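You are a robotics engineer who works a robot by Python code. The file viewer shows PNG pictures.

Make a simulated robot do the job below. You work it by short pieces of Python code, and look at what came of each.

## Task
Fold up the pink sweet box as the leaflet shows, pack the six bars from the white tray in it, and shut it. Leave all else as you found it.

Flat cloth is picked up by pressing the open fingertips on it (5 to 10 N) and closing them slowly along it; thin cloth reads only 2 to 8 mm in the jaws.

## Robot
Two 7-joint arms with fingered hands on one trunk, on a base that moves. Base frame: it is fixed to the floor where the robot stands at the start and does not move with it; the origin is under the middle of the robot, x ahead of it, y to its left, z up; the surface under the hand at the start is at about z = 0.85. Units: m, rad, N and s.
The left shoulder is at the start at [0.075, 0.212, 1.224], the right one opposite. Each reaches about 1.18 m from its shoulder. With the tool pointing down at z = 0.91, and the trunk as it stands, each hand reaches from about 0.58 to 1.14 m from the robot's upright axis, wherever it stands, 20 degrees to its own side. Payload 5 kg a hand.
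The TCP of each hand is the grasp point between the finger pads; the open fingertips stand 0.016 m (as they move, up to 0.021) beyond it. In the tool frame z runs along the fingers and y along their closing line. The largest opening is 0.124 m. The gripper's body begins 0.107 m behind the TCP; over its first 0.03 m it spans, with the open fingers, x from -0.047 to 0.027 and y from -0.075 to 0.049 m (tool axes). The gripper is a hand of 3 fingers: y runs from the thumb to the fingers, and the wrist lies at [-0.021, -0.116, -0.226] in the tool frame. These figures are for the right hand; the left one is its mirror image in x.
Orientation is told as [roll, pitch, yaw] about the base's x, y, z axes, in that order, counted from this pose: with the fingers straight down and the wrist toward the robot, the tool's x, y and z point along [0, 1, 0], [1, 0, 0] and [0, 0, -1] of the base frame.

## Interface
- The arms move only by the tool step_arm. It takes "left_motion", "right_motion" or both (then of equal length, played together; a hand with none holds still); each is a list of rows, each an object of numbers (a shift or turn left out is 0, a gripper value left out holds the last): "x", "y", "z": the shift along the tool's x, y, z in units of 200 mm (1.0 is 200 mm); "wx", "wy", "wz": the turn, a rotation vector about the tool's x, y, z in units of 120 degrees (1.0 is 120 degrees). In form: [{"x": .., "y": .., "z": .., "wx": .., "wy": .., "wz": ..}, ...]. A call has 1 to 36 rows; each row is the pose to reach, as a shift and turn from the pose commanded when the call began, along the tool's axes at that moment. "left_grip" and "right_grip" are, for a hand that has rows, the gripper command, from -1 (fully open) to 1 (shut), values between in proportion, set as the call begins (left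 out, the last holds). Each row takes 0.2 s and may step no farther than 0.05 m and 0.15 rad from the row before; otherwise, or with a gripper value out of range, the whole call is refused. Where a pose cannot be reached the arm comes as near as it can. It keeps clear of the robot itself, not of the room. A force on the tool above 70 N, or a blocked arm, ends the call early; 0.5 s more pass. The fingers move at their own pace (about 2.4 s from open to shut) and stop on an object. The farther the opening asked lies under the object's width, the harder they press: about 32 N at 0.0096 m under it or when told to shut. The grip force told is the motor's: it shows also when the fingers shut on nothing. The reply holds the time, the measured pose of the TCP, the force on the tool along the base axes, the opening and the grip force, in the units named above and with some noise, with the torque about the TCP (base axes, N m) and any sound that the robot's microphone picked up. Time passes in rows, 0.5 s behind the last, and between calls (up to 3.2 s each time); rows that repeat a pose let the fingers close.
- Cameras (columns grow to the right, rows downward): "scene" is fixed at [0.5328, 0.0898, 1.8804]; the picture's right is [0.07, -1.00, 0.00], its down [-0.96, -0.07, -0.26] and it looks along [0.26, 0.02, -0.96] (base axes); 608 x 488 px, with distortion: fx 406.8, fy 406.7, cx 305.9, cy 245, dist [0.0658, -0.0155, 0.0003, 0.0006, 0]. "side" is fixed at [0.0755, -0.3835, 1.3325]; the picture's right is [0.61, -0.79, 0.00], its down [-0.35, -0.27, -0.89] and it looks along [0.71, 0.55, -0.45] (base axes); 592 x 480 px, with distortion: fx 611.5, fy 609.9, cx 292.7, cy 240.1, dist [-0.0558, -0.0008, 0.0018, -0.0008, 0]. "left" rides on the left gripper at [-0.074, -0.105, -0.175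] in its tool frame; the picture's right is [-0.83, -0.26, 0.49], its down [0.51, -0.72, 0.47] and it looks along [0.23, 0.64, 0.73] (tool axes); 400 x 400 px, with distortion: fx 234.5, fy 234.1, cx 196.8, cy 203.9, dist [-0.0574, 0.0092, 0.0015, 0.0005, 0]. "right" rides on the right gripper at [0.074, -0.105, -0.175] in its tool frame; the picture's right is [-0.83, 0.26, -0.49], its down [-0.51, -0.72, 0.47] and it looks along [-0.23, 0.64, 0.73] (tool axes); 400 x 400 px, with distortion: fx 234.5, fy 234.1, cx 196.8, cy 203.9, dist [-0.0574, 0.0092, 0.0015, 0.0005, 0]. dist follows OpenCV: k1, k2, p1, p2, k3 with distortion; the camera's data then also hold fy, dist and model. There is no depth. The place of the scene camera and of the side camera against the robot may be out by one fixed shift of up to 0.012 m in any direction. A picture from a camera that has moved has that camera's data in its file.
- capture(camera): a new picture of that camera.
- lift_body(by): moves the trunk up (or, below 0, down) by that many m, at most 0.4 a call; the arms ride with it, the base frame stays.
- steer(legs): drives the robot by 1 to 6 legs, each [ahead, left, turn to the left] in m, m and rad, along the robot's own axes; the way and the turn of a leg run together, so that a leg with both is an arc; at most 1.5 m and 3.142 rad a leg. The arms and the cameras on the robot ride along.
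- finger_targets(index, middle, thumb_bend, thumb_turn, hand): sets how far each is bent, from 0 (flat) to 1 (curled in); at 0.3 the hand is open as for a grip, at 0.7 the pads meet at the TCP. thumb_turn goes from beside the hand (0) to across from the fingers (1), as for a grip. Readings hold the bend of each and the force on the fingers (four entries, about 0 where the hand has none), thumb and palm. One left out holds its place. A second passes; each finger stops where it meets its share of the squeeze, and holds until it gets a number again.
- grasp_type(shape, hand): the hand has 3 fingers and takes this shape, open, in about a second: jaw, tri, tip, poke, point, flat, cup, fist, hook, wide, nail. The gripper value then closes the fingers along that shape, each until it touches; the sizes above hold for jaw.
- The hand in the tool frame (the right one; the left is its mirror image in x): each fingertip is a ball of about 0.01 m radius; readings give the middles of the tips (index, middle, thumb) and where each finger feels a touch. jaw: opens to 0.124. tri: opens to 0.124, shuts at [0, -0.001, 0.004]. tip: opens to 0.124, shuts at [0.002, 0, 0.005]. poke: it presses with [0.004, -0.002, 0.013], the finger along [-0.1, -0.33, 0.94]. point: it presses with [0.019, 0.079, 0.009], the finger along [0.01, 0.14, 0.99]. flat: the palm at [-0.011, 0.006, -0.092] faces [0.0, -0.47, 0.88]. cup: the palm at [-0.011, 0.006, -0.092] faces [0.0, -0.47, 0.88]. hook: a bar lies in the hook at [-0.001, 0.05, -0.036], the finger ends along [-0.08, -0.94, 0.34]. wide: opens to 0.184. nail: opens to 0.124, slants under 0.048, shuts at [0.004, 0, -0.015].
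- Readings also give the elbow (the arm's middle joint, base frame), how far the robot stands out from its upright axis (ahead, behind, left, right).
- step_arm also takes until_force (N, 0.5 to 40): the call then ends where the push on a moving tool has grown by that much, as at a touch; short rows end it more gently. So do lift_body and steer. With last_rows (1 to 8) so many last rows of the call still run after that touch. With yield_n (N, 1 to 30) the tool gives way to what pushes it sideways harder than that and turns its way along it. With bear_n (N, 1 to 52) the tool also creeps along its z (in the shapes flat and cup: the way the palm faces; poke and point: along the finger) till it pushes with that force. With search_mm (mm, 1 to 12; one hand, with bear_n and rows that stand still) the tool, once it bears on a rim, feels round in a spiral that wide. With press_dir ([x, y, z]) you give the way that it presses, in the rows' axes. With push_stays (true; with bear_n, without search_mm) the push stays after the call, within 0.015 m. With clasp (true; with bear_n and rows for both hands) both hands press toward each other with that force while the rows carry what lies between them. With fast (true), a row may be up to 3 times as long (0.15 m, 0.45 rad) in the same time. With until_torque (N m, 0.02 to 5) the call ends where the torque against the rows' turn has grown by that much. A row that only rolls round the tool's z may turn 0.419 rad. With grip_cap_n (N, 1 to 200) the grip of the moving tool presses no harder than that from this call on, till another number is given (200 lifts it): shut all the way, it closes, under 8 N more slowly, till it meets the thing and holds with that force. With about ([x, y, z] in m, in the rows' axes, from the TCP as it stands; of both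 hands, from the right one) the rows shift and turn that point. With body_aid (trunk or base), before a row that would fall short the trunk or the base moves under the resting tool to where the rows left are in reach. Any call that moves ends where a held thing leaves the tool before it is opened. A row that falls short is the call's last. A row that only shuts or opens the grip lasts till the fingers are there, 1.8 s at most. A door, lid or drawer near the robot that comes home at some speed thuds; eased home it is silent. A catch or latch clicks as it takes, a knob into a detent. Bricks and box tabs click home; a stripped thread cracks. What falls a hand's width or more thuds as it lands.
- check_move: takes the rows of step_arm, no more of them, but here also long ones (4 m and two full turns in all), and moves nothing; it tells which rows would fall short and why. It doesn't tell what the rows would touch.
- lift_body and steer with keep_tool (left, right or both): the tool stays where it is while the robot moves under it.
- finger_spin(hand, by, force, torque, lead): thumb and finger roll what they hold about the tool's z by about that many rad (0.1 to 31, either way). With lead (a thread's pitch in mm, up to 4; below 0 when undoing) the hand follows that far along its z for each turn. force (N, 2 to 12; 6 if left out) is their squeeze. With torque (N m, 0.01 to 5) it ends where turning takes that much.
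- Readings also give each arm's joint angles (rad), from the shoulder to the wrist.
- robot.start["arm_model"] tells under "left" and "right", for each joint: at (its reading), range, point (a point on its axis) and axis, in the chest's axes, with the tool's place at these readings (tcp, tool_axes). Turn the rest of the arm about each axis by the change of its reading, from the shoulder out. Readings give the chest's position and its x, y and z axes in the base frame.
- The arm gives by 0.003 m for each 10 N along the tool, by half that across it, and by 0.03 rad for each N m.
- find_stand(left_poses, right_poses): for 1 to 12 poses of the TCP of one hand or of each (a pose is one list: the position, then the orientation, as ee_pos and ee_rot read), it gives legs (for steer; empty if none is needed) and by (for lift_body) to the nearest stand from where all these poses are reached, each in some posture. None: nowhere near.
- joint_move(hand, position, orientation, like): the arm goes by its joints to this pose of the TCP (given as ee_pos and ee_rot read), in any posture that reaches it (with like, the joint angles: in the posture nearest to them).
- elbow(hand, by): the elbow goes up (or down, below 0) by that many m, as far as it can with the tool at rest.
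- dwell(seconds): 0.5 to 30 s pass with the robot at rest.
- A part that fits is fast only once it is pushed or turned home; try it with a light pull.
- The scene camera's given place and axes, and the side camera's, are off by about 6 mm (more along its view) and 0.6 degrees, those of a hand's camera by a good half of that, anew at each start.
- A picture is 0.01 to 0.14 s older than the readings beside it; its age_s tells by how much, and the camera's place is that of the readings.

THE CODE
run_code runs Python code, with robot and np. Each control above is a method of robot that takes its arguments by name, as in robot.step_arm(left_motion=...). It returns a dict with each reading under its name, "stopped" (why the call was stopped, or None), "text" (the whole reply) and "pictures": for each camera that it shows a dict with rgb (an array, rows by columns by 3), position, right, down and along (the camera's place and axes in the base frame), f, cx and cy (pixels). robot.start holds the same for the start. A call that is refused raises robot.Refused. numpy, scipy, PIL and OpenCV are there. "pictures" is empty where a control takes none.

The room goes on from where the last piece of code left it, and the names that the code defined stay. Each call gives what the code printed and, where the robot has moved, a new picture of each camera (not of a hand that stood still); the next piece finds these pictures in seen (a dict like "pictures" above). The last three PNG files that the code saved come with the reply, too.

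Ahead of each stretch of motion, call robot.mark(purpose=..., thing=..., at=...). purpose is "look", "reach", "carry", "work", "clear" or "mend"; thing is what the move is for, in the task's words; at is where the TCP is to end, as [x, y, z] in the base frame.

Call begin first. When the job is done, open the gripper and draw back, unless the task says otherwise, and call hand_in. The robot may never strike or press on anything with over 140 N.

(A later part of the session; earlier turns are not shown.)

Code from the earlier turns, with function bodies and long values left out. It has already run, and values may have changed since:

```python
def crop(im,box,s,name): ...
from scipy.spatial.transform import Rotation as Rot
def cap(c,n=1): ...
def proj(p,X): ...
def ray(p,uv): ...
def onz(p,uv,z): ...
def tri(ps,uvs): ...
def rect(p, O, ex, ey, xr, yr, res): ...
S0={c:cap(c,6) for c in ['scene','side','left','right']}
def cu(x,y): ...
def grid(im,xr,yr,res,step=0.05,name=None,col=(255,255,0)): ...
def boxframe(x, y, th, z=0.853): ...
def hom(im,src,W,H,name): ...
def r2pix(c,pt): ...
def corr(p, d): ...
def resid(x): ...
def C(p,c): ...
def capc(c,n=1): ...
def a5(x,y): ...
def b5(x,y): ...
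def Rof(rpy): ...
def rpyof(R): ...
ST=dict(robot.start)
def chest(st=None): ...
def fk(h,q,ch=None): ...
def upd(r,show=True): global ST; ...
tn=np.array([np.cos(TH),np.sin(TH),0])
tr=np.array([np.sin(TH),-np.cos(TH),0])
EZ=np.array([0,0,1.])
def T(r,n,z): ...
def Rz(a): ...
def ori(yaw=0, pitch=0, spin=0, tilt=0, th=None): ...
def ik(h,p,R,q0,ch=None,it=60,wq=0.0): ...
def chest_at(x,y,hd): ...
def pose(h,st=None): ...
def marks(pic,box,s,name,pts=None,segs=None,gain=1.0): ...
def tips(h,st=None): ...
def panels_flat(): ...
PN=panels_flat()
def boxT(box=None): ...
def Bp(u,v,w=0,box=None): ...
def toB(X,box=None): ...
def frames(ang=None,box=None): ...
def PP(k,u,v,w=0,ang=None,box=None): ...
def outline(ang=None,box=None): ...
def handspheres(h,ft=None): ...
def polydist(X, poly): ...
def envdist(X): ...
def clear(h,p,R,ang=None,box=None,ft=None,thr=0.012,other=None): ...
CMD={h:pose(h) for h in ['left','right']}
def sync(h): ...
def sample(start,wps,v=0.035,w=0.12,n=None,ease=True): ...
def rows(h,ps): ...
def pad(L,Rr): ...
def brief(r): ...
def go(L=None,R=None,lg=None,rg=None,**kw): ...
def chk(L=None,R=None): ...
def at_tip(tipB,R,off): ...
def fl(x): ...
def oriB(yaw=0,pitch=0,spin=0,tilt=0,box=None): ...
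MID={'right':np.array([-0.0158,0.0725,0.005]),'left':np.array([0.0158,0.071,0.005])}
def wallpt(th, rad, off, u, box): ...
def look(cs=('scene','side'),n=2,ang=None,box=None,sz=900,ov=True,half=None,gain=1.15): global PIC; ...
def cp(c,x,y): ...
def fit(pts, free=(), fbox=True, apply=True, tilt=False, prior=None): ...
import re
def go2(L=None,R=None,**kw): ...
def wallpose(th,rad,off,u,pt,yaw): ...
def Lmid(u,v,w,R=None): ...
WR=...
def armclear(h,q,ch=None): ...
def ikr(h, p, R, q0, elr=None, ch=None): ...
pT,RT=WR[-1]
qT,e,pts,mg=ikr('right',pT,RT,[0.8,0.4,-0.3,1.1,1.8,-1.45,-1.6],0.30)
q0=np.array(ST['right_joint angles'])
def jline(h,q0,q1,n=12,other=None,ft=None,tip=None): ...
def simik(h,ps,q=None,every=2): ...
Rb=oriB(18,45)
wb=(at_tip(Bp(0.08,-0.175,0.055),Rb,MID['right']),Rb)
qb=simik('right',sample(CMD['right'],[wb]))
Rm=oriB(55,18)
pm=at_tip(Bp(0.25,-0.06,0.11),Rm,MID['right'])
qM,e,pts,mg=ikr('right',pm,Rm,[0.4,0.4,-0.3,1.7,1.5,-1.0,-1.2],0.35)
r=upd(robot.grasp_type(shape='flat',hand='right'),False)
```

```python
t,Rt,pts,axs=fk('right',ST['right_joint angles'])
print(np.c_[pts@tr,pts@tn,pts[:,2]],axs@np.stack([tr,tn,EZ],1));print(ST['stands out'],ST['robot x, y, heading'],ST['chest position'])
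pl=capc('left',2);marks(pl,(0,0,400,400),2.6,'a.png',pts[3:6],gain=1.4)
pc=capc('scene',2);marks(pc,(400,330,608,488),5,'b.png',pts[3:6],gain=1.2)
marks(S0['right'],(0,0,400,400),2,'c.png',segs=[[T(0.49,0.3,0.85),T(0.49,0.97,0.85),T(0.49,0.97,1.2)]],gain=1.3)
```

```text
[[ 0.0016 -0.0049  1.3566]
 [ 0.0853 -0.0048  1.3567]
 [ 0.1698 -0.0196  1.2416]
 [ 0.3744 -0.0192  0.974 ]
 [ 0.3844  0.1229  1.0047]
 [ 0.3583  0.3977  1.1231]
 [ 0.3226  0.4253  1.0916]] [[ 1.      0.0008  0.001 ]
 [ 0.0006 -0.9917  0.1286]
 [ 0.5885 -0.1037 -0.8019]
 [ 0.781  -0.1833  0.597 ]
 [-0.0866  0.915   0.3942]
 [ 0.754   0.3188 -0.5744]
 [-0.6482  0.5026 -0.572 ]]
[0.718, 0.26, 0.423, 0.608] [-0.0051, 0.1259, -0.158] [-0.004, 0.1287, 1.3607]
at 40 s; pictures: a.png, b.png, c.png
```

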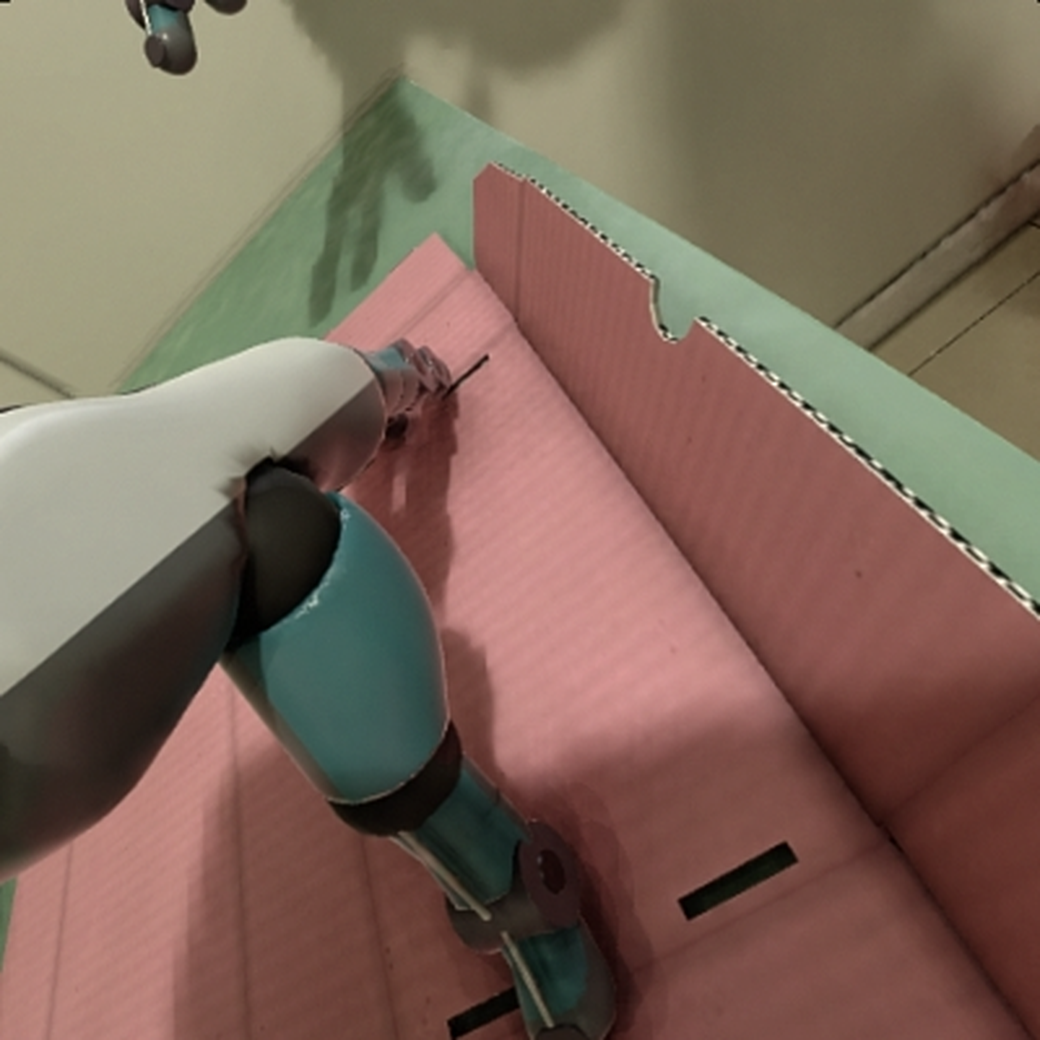

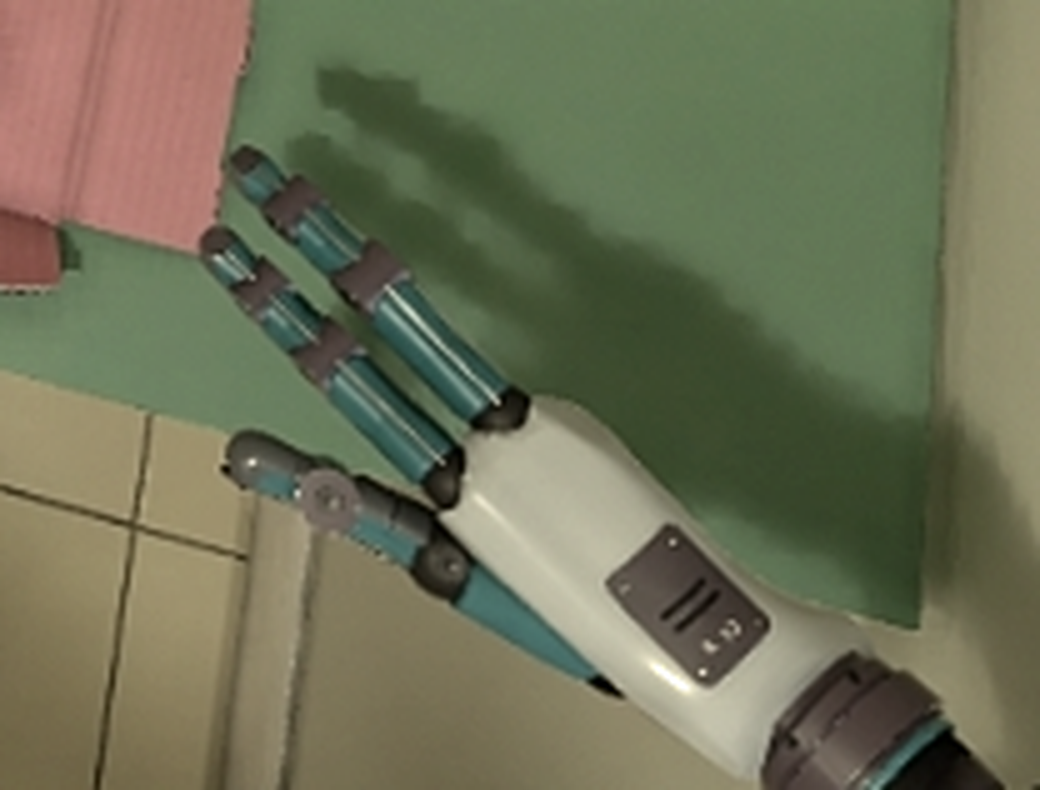

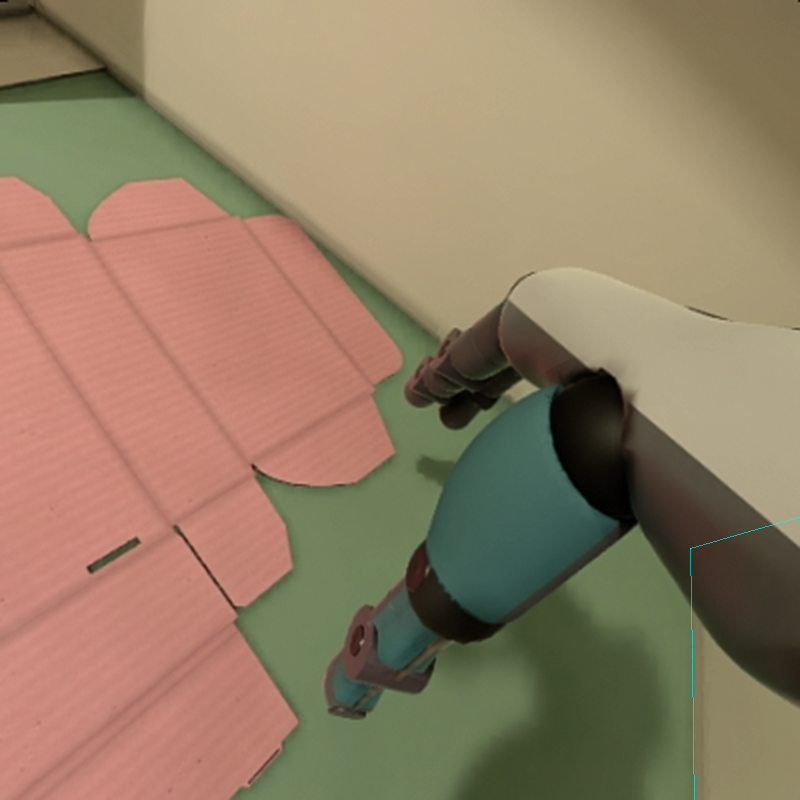

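```python
MISHAP=['right forearm leant on side wall, up to 14 N, t=39-40']
def armclear(h,q,ch=None):
    t,Rt,pts,axs=fk(h,q,ch)
    el,wr=pts[3],pts[5];ax=axs[4]*np.sign(axs[4]@(wr-el))
    X=np.array([el,pts[4],wr-ax*0.22,wr-ax*0.17,wr-ax*0.13,wr]);rr=np.array([0.085,0.06,0.10,0.112,0.10,0.065])
    D=envdist(X);out={k:round(float((d-rr).min()),3) for k,d in D.items() if (d-rr).min()<0.05}
    Fr=frames()
    for k in PN:
        d=(polydist((X-Fr[k][1])@Fr[k][0],PN[k][2])-rr).min()
        if d<0.025: out[k]=round(float(d),3)
    return out
print(armclear('right',ST['right_joint angles']))
RI=np.array([0.0151,0.1119,-0.0231])
def Ridx(u,v,w,yaw,pt,tilt=0):
    R=oriB(yaw,pt,0,tilt);return at_tip(Bp(u,v,w),R,RI),R
p,R=CMD['right']
WR=[(p-tr*0.04+tn*0.01,R),Ridx(0.175,0.03,0.125,68,4),Ridx(0.203,0.11,0.06,86,-6),Ridx(0.207,0.112,0.02,88,-6)]
Rp=sample(CMD['right'],WR,v=0.03,w=0.1)
sync('left');p,R=CMD['left']
WL=[(p+EZ*0.025,R),(p+EZ*0.075+Bp(-0.04,-0.04)-Bp(0,0),oriB(-70,0,0,5)),Lmid(0.04,-0.075,0.085,oriB(-35,2,0,6)),Lmid(0.04,-0.090,0.064)]
Lp=sample(CMD['left'],WL,v=0.04,w=0.125)
Rp=sample(CMD['right'],WR,n=len(Lp))
print(len(Rp));chk(Lp,Rp)
for a,b in zip(Lp,Rp): print(clear('left',*a,other=b),clear('right',*b))
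qR=simik('right',Rp,every=1);qL=simik('left',Lp,every=3)
```

```text
{'rwall': 0.005}
13
every row is in reach
left fingertips at the last pose, as now bent (base frame): [[0.506, -0.057, 0.91], [0.528, -0.034, 0.903], [0.325, 0.072, 0.894]]
right fingertips at the last pose, as now bent (base frame): [[0.692, -0.239, 0.872], [0.725, -0.234, 0.866], [0.639, -0.27, 0.91]]
{} {}
{} {}
{} {}
{} {}
{} {}
{} {}
{} {}
{} {}
{} {}
{} {}
{} {}
{'index-front': 11.3} {}
{'index-front': 7.3, 'middle-front': 10.6} {'middle-table': 6.1}
0 [ 0.09  0.62  0.23  2.07  1.35 -1.27 -0.75] 0.0 el 0.37 -0.02 0.97 {'rwall': 0.017}
1 [ 0.13  0.61  0.19  2.08  1.31 -1.26 -0.71] 0.0 el 0.36 -0.00 0.97 {'rwall': 0.033}
2 [ 0.22  0.64  0.11  2.02  1.31 -1.31 -0.72] 0.0 el 0.38 0.03 0.98 {'rwall': 0.029}
3 [ 0.33  0.67  0.04  1.93  1.31 -1.37 -0.75] 0.0 el 0.38 0.07 0.99 {'rwall': 0.02}
4 [ 0.45  0.69 -0.05  1.83  1.32 -1.43 -0.79] 0.0 el 0.39 0.12 1.01 {'rwall': 0.017}
5 [ 0.57  0.69 -0.13  1.72  1.31 -1.49 -0.84] 0.0 el 0.39 0.16 1.02 {'rwall': 0.018}
6 [ 0.67  0.68 -0.19  1.61  1.31 -1.53 -0.92] 0.0 el 0.38 0.19 1.03 {'rwall': 0.022}
7 [ 0.76  0.66 -0.25  1.48  1.3  -1.57 -1.03] 0.0 el 0.37 0.23 1.05 {'rwall': 0.023}
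8 [ 0.85  0.63 -0.31  1.35  1.28 -1.6  -1.14] 0.0 el 0.36 0.26 1.06 {'rwall': 0.027}
9 [ 0.92  0.61 -0.37  1.23  1.26 -1.62 -1.24] 0.0 el 0.35 0.28 1.07 {'rwall': 0.032}
10 [ 0.95  0.59 -0.4   1.15  1.24 -1.63 -1.32] 0.0 el 0.34 0.29 1.08 {'rwall': 0.036}
11 [ 0.96  0.57 -0.41  1.1   1.23 -1.61 -1.38] 0.0 el 0.33 0.30 1.08 {'rwall': 0.037}
12 [ 0.96  0.57 -0.42  1.08  1.23 -1.6  -1.4 ] 0.0001 el 0.33 0.30 1.08 {'rwall': 0.038}
0 [ 0.81  0.3  -0.65  1.56  1.1  -1.46 -1.03] 0.0 el -0.46 0.28 0.99 {}
3 [ 0.71  0.38 -0.57  1.84  0.95 -1.45 -0.63] 0.0 el -0.50 0.24 0.97 {}
6 [ 0.53  0.38 -0.56  2.11  0.61 -1.45 -0.21] 0.0 el -0.50 0.16 0.94 {}
9 [ 0.32  0.31 -0.63  2.33  0.16 -1.54  0.14] 0.0 el -0.46 0.07 0.90 {}
12 [ 0.23  0.2  -0.73  2.31 -0.18 -1.57  0.33] 0.0 el -0.41 0.03 0.88 {}
at 40 s; pictures: scene, side
```

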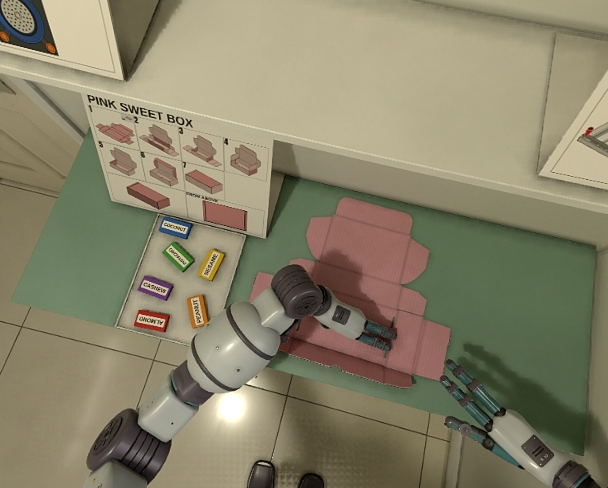

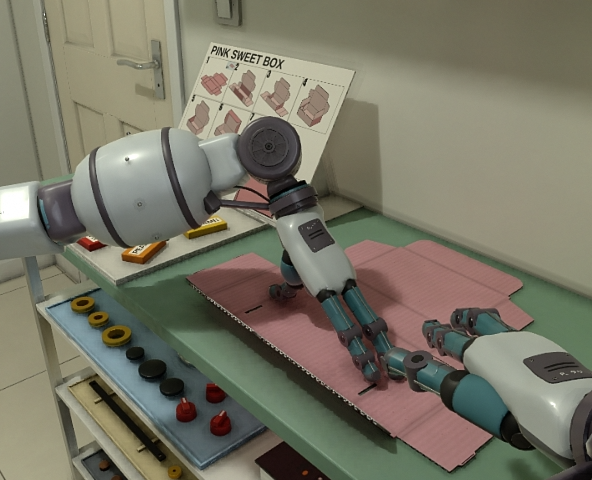

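```python
robot.mark(purpose='mend',thing='right forearm off the side wall',at=fl(CMD['right'][0]))
r=upd(robot.elbow(hand='right',by=-0.055),False);brief(r)
def outr():
    x,y,h=ST['robot x, y, heading'];return round(np.array([x,y,0])@tr+ST['stands out'][3],3)
print(outr(),ST['right_joint angles'])
qR=simik('right',Rp,every=2);chk(Lp,Rp)
```

```text
t 41.8 stopped: None
  * left_touch: [-, [0.0138, 0.1265, -0.0125], [0.0002, -0.104, -0.0119]]
  * the right forearm leant on something, up to 11 N
  left tipsB [[106, -29, 14], [115, 1, 6], [-115, 5, 8]] F [2.5, -0.4, 17.7] ff [0.1, 10.6, 0.0, 0.1, 7.6, 0.1] op 0.2075 err [-0.1 -0.5  0. ] elbow rnz -0.46 0.27 0.98
  right tipsB [[208, -68, 154], [213, -33, 158], [232, -130, 170]] F [-0.9, -0.1, -0.2] ff [0.1, 0.1, 0.0, 0.0, 0.0, 0.1] op 0.0 err [ 0.3 -1.4  1.3] elbow rnz 0.27 0.02 0.92
0.452 [0.183, 0.367, 0.405, 2.049, 1.236, -1.56, -0.857]
0 [ 0.19  0.35  0.38  2.07  1.21 -1.55 -0.84] 0.0 el 0.26 0.02 0.91 {}
2 [ 0.27  0.38  0.27  2.02  1.16 -1.58 -0.82] 0.0 el 0.27 0.06 0.92 {}
4 [ 0.46  0.45  0.14  1.83  1.14 -1.66 -0.87] 0.0 el 0.30 0.14 0.95 {}
6 [ 0.64  0.49  0.01  1.61  1.13 -1.72 -0.99] 0.0 el 0.31 0.20 0.99 {'rwall': 0.05}
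8 [ 0.82  0.5  -0.11  1.35  1.1  -1.74 -1.19] 0.0 el 0.31 0.26 1.03 {'rwall': 0.047}
10 [ 0.91  0.48 -0.21  1.15  1.06 -1.73 -1.37] 0.0 el 0.30 0.30 1.06 {}
12 [ 0.92  0.47 -0.22  1.08  1.05 -1.69 -1.45] 0.0001 el 0.30 0.30 1.05 {}
every row is in reach
left fingertips at the last pose, as now bent (base frame): [[0.506, -0.057, 0.909], [0.528, -0.034, 0.902], [0.325, 0.072, 0.894]]
right fingertips at the last pose, as now bent (base frame): [[0.692, -0.235, 0.874], [0.726, -0.227, 0.871], [0.646, -0.267, 0.912]]
at 42 s; pictures: scene, side
```

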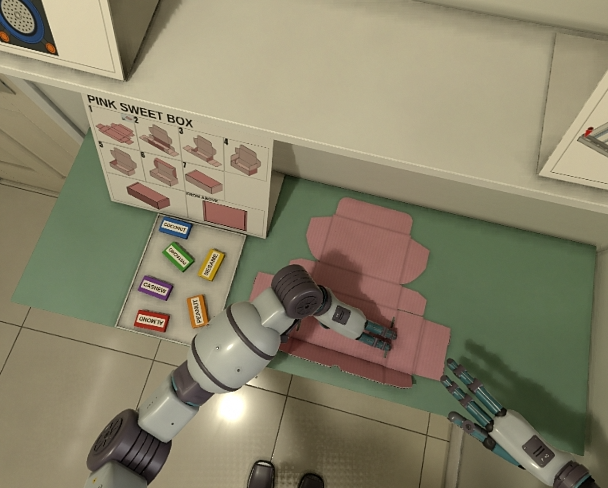

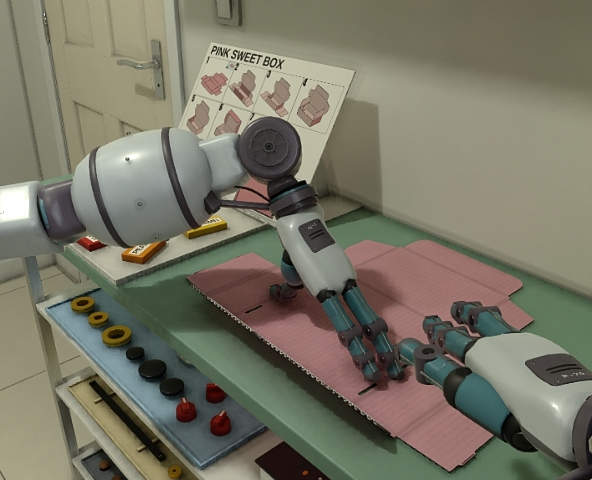

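```python
print(ST['right_fingertips'],ST['right_bend'])
robot.mark(purpose='reach',thing='back wall of the box',at=fl(WR[-1][0]))
r=upd(robot.finger_targets(thumb_bend=0.8,thumb_turn=0.1,hand='right'),False);brief(r)
print(ST['right_fingertips'],ST['right_bend'],outr())
```

```text
[[0.016, 0.1149, -0.025], [-0.0153, 0.131, -0.0246], [0.053, 0.0677, -0.0579]] [0.01, 0.0, 0.32, 0.0]
t 43.0 stopped: None
  * left_mean force: [2.39, -0.27, 18.5]
  * left_touch: [-, [0.0142, 0.1258, -0.0121], [0.0004, -0.1037, -0.0121]]
  * right_mean force: [-0.03, 0.03, -0.02]
  left tipsB [[106, -30, 14], [114, 1, 6], [-115, 6, 8]] F [1.9, -0.8, 18.0] ff [0.0, 10.6, 0.0, 0.1, 7.8, 0.0] op 0.2075 err [ 0.  -0.4  0. ] elbow rnz -0.45 0.27 0.98
  right tipsB [[208, -68, 153], [213, -33, 158], [235, -172, 160]] F [0.4, -0.9, 0.2] ff [0.0, 0.1, 0.0, 0.0, 0.0, 0.0] op 0.0933 err [ 0.3 -1.1  1.3] elbow rnz 0.27 0.02 0.92
[[0.016, 0.1149, -0.025], [-0.0153, 0.131, -0.0246], [0.0854, 0.0386, -0.0569]] [0.01, 0.0, 0.82, 0.16] 0.452
at 43 s; pictures: scene, right, side
```

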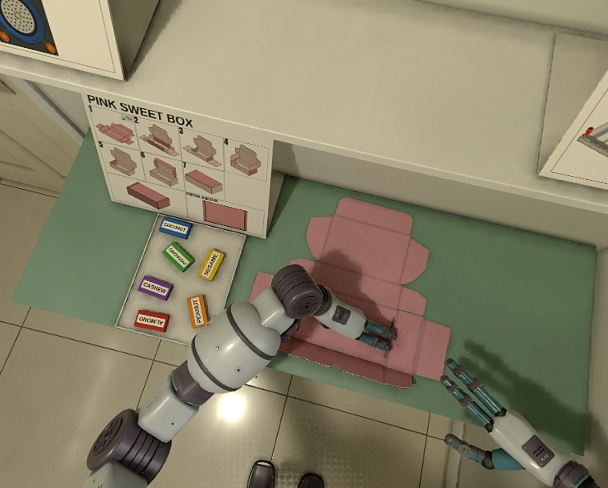

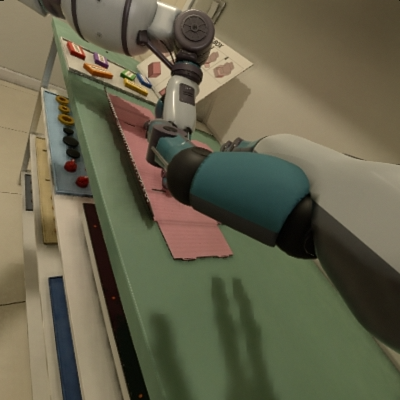

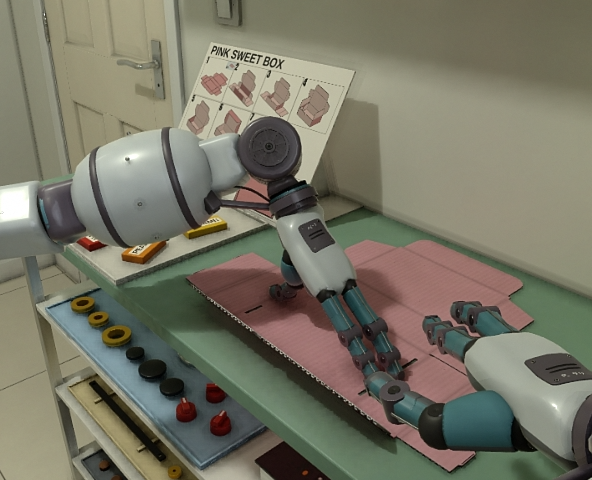

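```python
r=upd(robot.finger_targets(thumb_bend=0.0,thumb_turn=1.0,hand='right'),False);brief(r)
print(ST['right_fingertips'],ST['right_bend'],outr())
RI=np.array([0.016,0.1149,-0.025]);RFT=[RI,[-0.0153,0.131,-0.0246],[0,-0.103,-0.019]]
p,R=CMD['right']
WR=[(p-tr*0.03+tn*0.02,R),Ridx(0.165,0.04,0.135,66,2),Ridx(0.197,0.165,0.07,80,-4),Ridx(0.2,0.18,0.025,82,-4)]
Rp=sample(CMD['right'],WR,n=len(Lp))
chk(Lp,Rp)
for a,b in zip(Lp,Rp): print(clear('left',*a,other=b+(RFT,)),clear('right',*b,ft=RFT))
qR=simik('right',Rp,every=2)
```

```text
t 44.4 stopped: None
  * left_mean force: [2.44, -0.36, 18.13]
  * left_touch: [-, [0.0149, 0.1262, -0.0122], [-0.0002, -0.1037, -0.0126]]
  * right_mean force: [0.08, -0.05, -0.07]
  left tipsB [[106, -30, 14], [114, 1, 6], [-115, 6, 8]] F [2.2, -0.3, 18.1] ff [0.1, 10.7, 0.1, 0.0, 7.8, 0.0] op 0.2075 err [ 0.  -0.4  0. ] elbow rnz -0.45 0.27 0.98
  right tipsB [[208, -68, 153], [213, -33, 158], [322, -242, 103]] F [0.3, -0.2, -0.7] ff [0.0, 0.0, 0.1, 0.0, 0.0, 0.0] op 0.1999 err [ 0.3 -1.1  1.4] elbow rnz 0.27 0.02 0.92
[[0.016, 0.1149, -0.025], [-0.0153, 0.131, -0.0246], [0.0932, -0.085, -0.0379]] [0.01, 0.0, 0.14, 0.45] 0.452
every row is in reach
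left fingertips at the last pose, as now bent (base frame): [[0.506, -0.057, 0.909], [0.528, -0.034, 0.902], [0.325, 0.072, 0.894]]
right fingertips at the last pose, as now bent (base frame): [[0.76, -0.246, 0.877], [0.794, -0.241, 0.875], [0.62, -0.406, 0.904]]
{} {}
{} {}
{} {}
{} {}
{} {}
{} {}
{} {}
{} {}
{} {}
{} {}
{} {}
{'index-front': 11.3} {}
{'index-front': 7.3, 'middle-front': 10.2} {}
0 [ 0.2   0.36  0.37  2.05  1.21 -1.55 -0.84] 0.0 el 0.27 0.02 0.91 {}
2 [ 0.35  0.41  0.23  1.95  1.14 -1.61 -0.81] 0.0 el 0.29 0.09 0.93 {}
4 [ 0.58  0.48  0.05  1.75  1.09 -1.71 -0.85] 0.0 el 0.31 0.18 0.98 {}
6 [ 0.74  0.48 -0.04  1.51  1.08 -1.71 -0.99] 0.0 el 0.31 0.24 1.01 {}
8 [ 0.9   0.47 -0.13  1.23  1.06 -1.7  -1.19] 0.0 el 0.30 0.29 1.05 {}
10 [ 1.02  0.44 -0.2   0.97  1.03 -1.65 -1.37] 0.0 el 0.28 0.33 1.08 {}
12 [ 1.05  0.41 -0.23  0.83  1.02 -1.6  -1.47] 0.0 el 0.27 0.35 1.09 {}
at 44 s; pictures: scene, right, side
```

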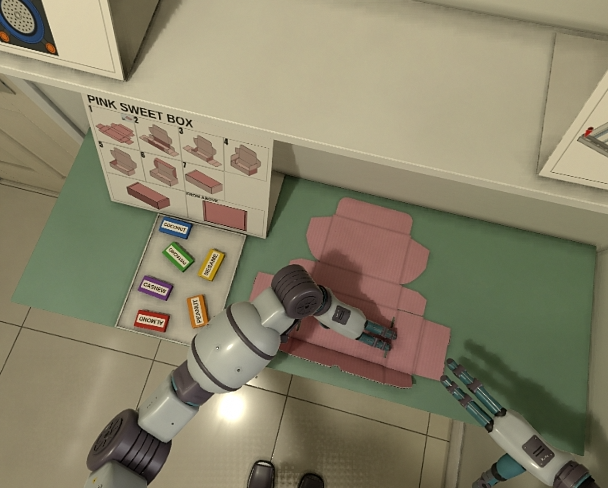

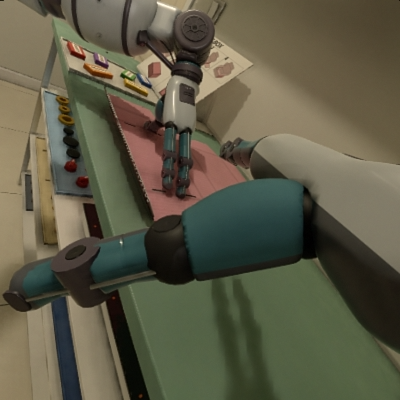

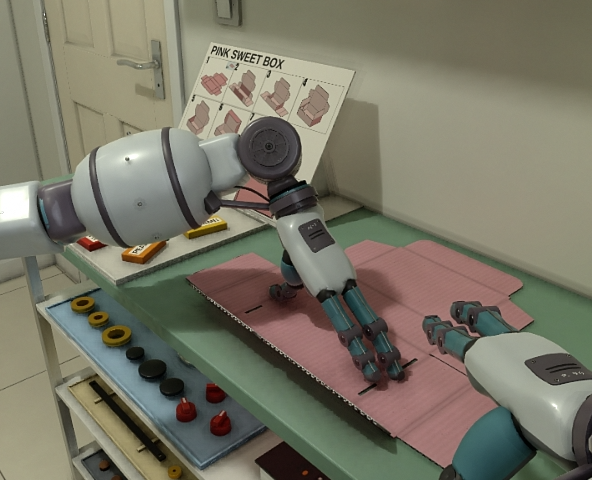

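```python
def go2(L=None,R=None,**kw):
    L,R=pad(L,R)
    r=go(L,R,**kw)
    while r['stopped'] and 'held thing left' in r['stopped']:
        k=int(re.search(r'row (\d+)',r['stopped']).group(1))
        def okk(j):
            return all(np.linalg.norm(ps[j][0]-CMD[h][0])<0.048 and Rot.from_matrix(CMD[h][1].T@ps[j][1]).magnitude()<0.145 for h,ps in(('left',L),('right',R)) if ps)
        j=k-1
        while j>0 and not okk(j): j-=1
        L=L[j:] if L else L;R=R[j:] if R else R
        r=go(L,R,**{a:b for a,b in kw.items() if a not in('lg','rg')})
    return r
r=go2(Lp,Rp)
print(outr(),ST['right_joint angles'],ST['left_joint angles'],ST['right_fingertips'],ST['left_fingertips'])
look(('scene','left','right'),sz=1000)
```

```text
t 45.4 stopped: stopped in row 3 (left hand): the held thing left the tool; the commanded pose is now the measured one
  * left joints allow a turn about the tool's z of: [2.443, -3.316]
  * right joints allow a turn about the tool's z of: [2.793, -2.967]
  * stopped in row 3 (left hand): the held thing left the tool; the commanded pose is now the measured one
  left tipsB [[101, -26, 29], [114, 3, 25], [-114, 3, 30]] F [-0.4, -0.8, 0.3] ff [0.0, 0.0, 0.0, 0.0, 0.0, 0.0] op 0.2021 err [0. 0. 0.] elbow rnz -0.46 0.28 0.99
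  right tipsB [[188, -57, 153], [193, -22, 158], [339, -188, 78]] F [0.6, 0.2, 0.8] ff [0.1, 0.0, 0.0, 0.1, 0.0, 0.0] op 0.1993 err [0. 0. 0.] elbow rnz 0.27 0.03 0.91
t 48.8 stopped: None
  * left joints allow a turn about the tool's z of: [4.712, -0.524]
  * right joints allow a turn about the tool's z of: [3.84, -0.524]
  left tipsB [[66, -111, 60], [40, -90, 57], [-16, -311, 48]] F [-0.1, -0.8, -1.0] ff [0.0, 0.0, 0.0, 0.1, 0.0, 0.0] op 0.2022 err [-1.4 -0.2 -1. ] elbow rnz -0.41 0.03 0.88
  right tipsB [[199, 179, 21], [187, 212, 20], [411, 162, 19]] F [-0.1, 0.8, -0.5] ff [0.0, 0.0, 0.0, 0.0, 0.0, 0.0] op 0.1973 err [-0.9  1.3 -4.1] elbow rnz 0.27 0.35 1.09
0.433 [1.054, 0.414, -0.227, 0.827, 1.023, -1.604, -1.47] [0.227, 0.204, -0.724, 2.311, -0.178, -1.573, 0.328] [[0.016, 0.1149, -0.025], [-0.0153, 0.131, -0.0246], [0.0035, -0.0966, -0.0088]] [[-0.0152, 0.1137, -0.0235], [0.0151, 0.1257, -0.0163], [0.0002, -0.1027, -0.0192]]
scene crop (219, 174, 471, 408) scale 4.0
left crop (0, 0, 400, 400) scale 2.5
right crop (0, 0, 400, 400) scale 2.5
at 49 s; pictures: scene, right, left, side, a.png, b.png, c.png
```

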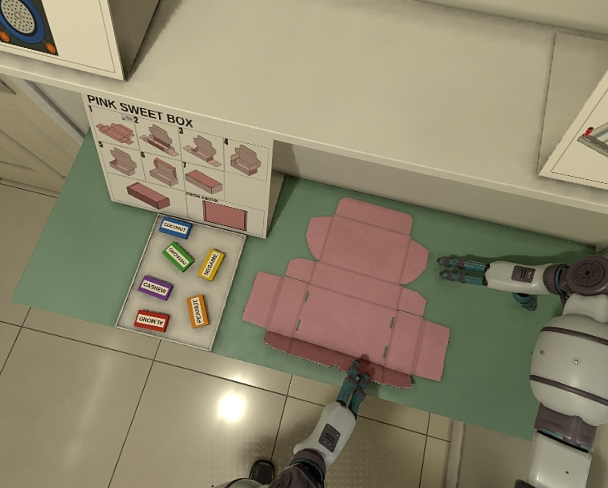

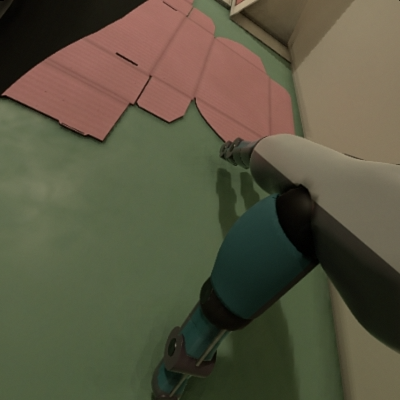

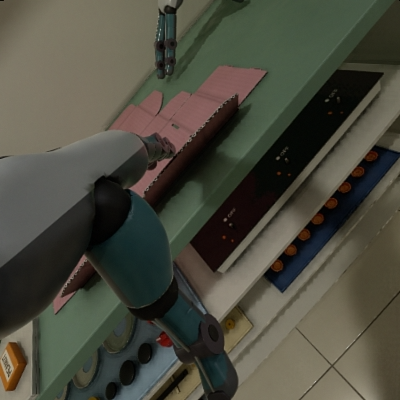

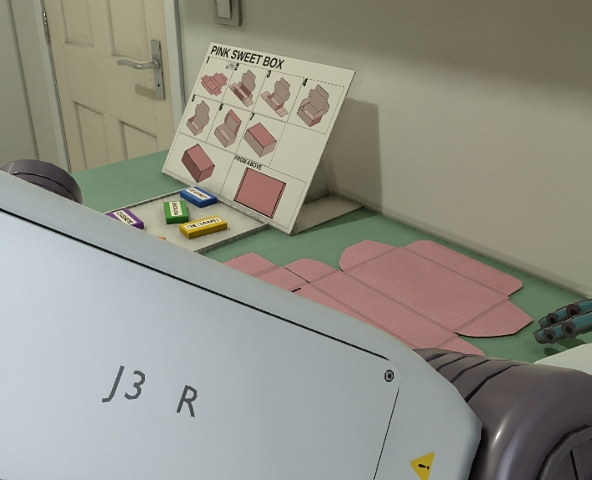

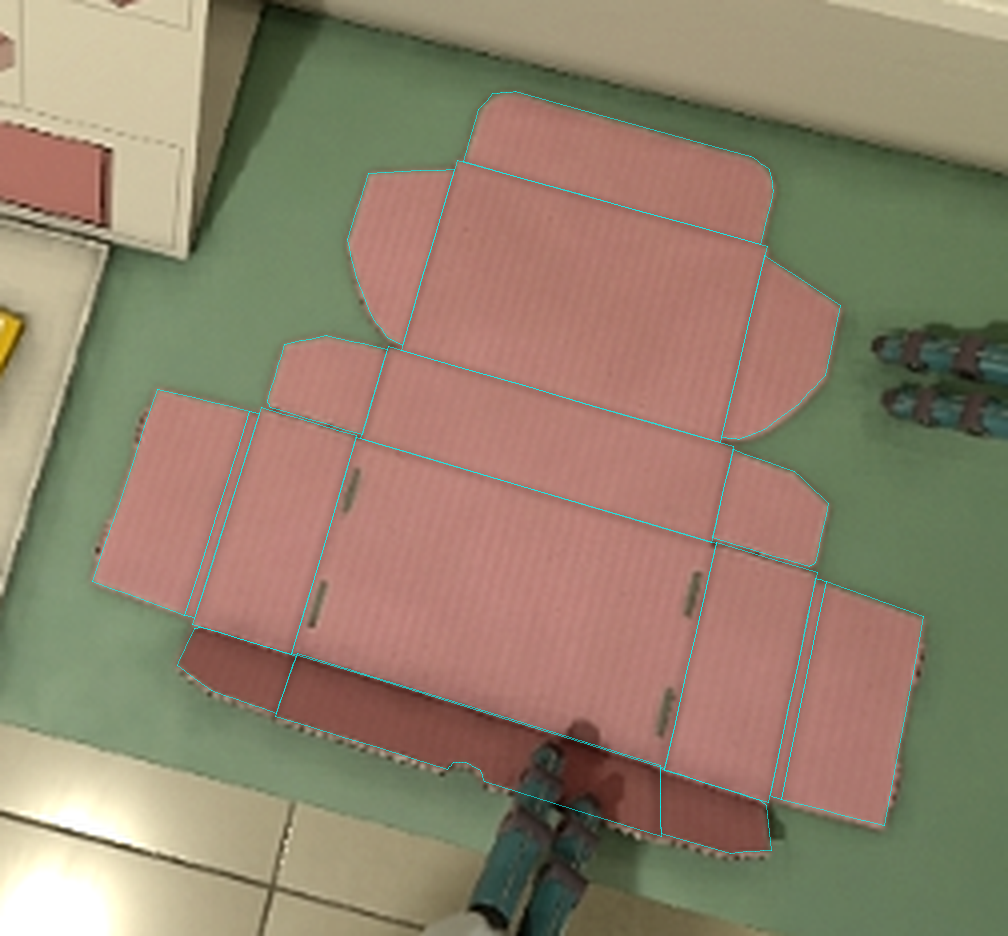

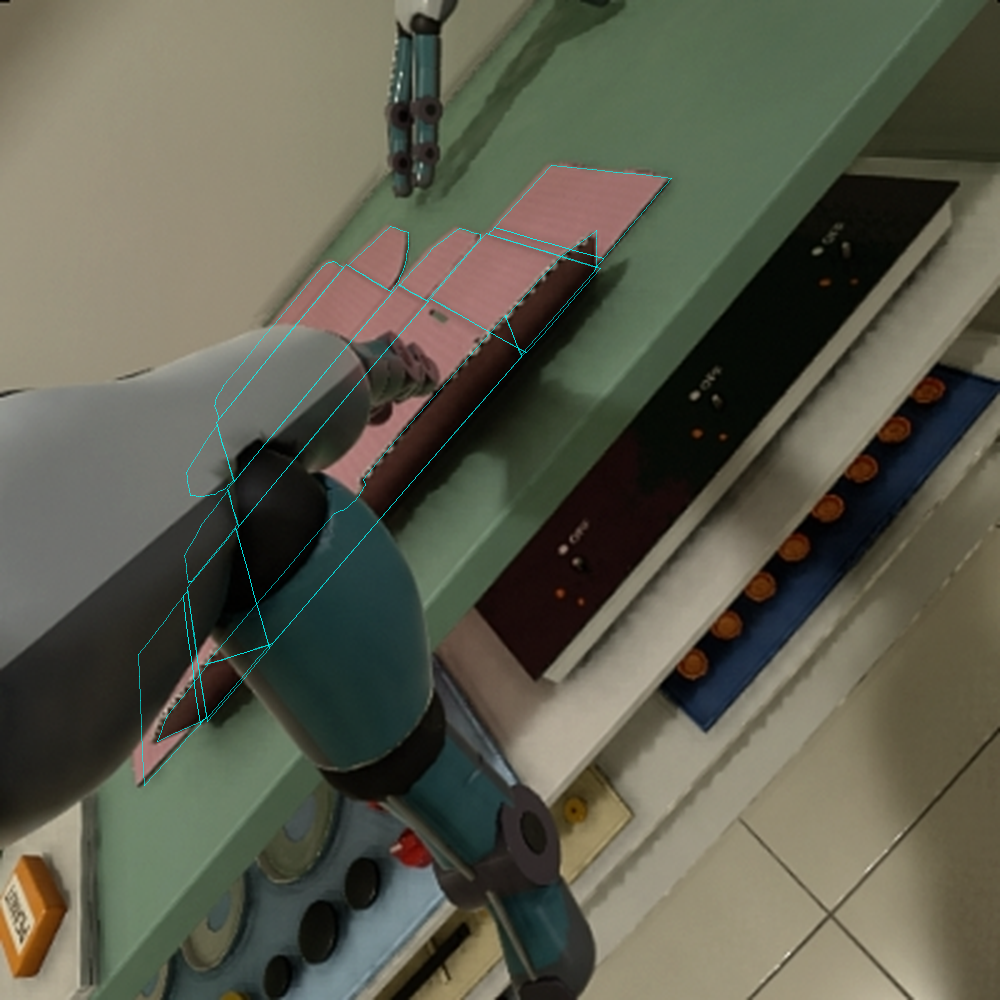

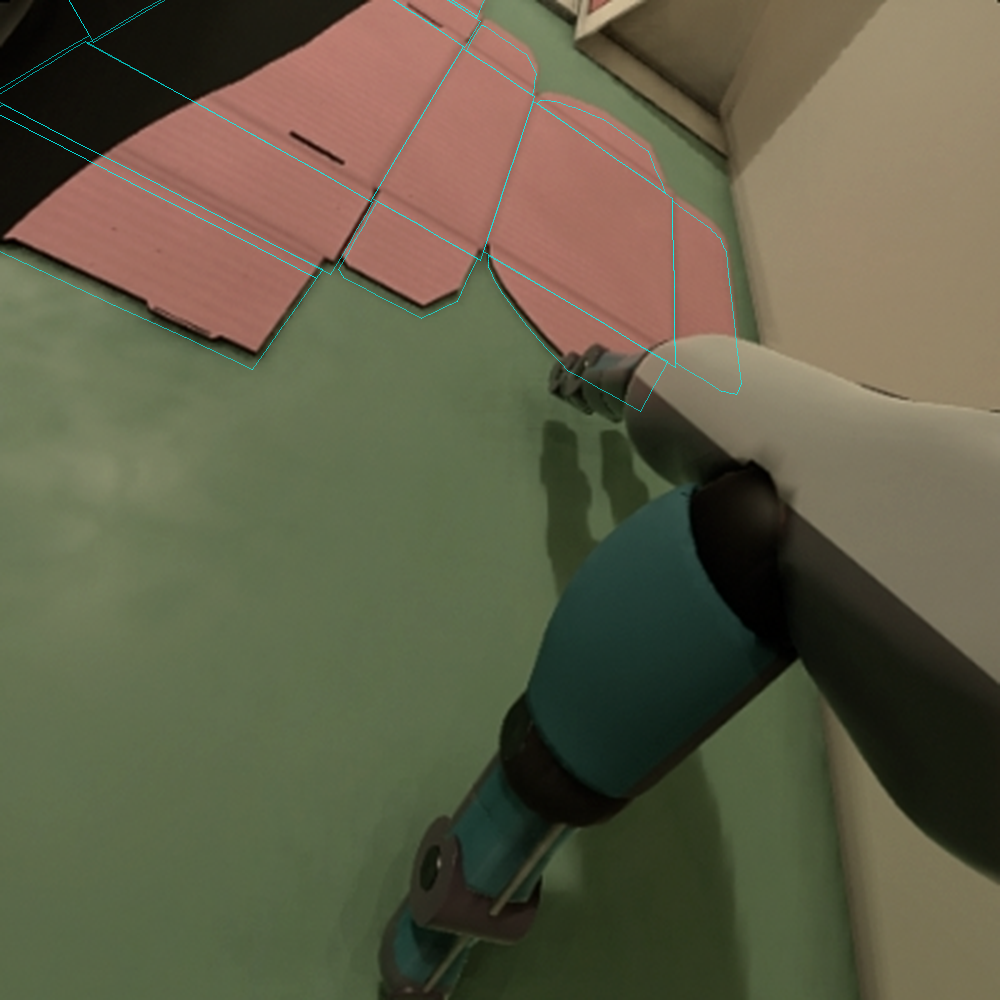

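```python
sync('left');sync('right')
LM=np.array(ST['left_fingertips'][1]);LFT=list(ST['left_fingertips']);RFT=list(ST['right_fingertips'])
RL=oriB(-12,2,0,8)
WL=[Lmid(0.04,-0.083,0.048),Lmid(0.04,-0.095,0.03),Lmid(0.04,-0.103,0.012)]
for w in WL: print(toB(w[0]+np.array(LFT)@w[1].T)[:2].ravel())
robot.mark(purpose='work',thing='front wall, to tip the blank up',at=fl(WL[-1][0]))
r=go(sample(CMD['left'],WL,v=0.008))
look(('scene','left','right'),sz=1000,ov=False)
```

```text
[ 0.0677 -0.1014  0.0505  0.04   -0.083   0.048 ]
[ 0.0677 -0.1134  0.0325  0.04   -0.095   0.03  ]
[ 0.0677 -0.1214  0.0145  0.04   -0.103   0.012 ]
t 51.1 stopped: None
  * left_touch: [[-0.0158, 0.1101, -0.0126], -, -]
  * left joints allow a turn about the tool's z of: [4.887, -0.524]
  left tipsB [[66, -123, 11], [40, -102, 13], [5, -328, 2]] F [-0.1, -1.5, 1.8] ff [2.1, 0.0, 0.0, 0.0, 0.1, 0.1] op 0.1986 err [ 1.8  0.8 -1.8] elbow rnz -0.42 0.02 0.88
  right tipsB [[199, 179, 22], [188, 212, 20], [411, 161, 20]] F [-0.3, -0.4, 0.1] ff [0.1, 0.0, 0.1, 0.0, 0.0, 0.0] op 0.1973 err [-0.5 -0.3  0.3] elbow rnz 0.28 0.35 1.09
scene crop (219, 174, 471, 408) scale 4.0
left crop (0, 0, 400, 400) scale 2.5
right crop (0, 0, 400, 400) scale 2.5
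at 51 s; pictures: scene, left, side, a.png, b.png, c.png
```

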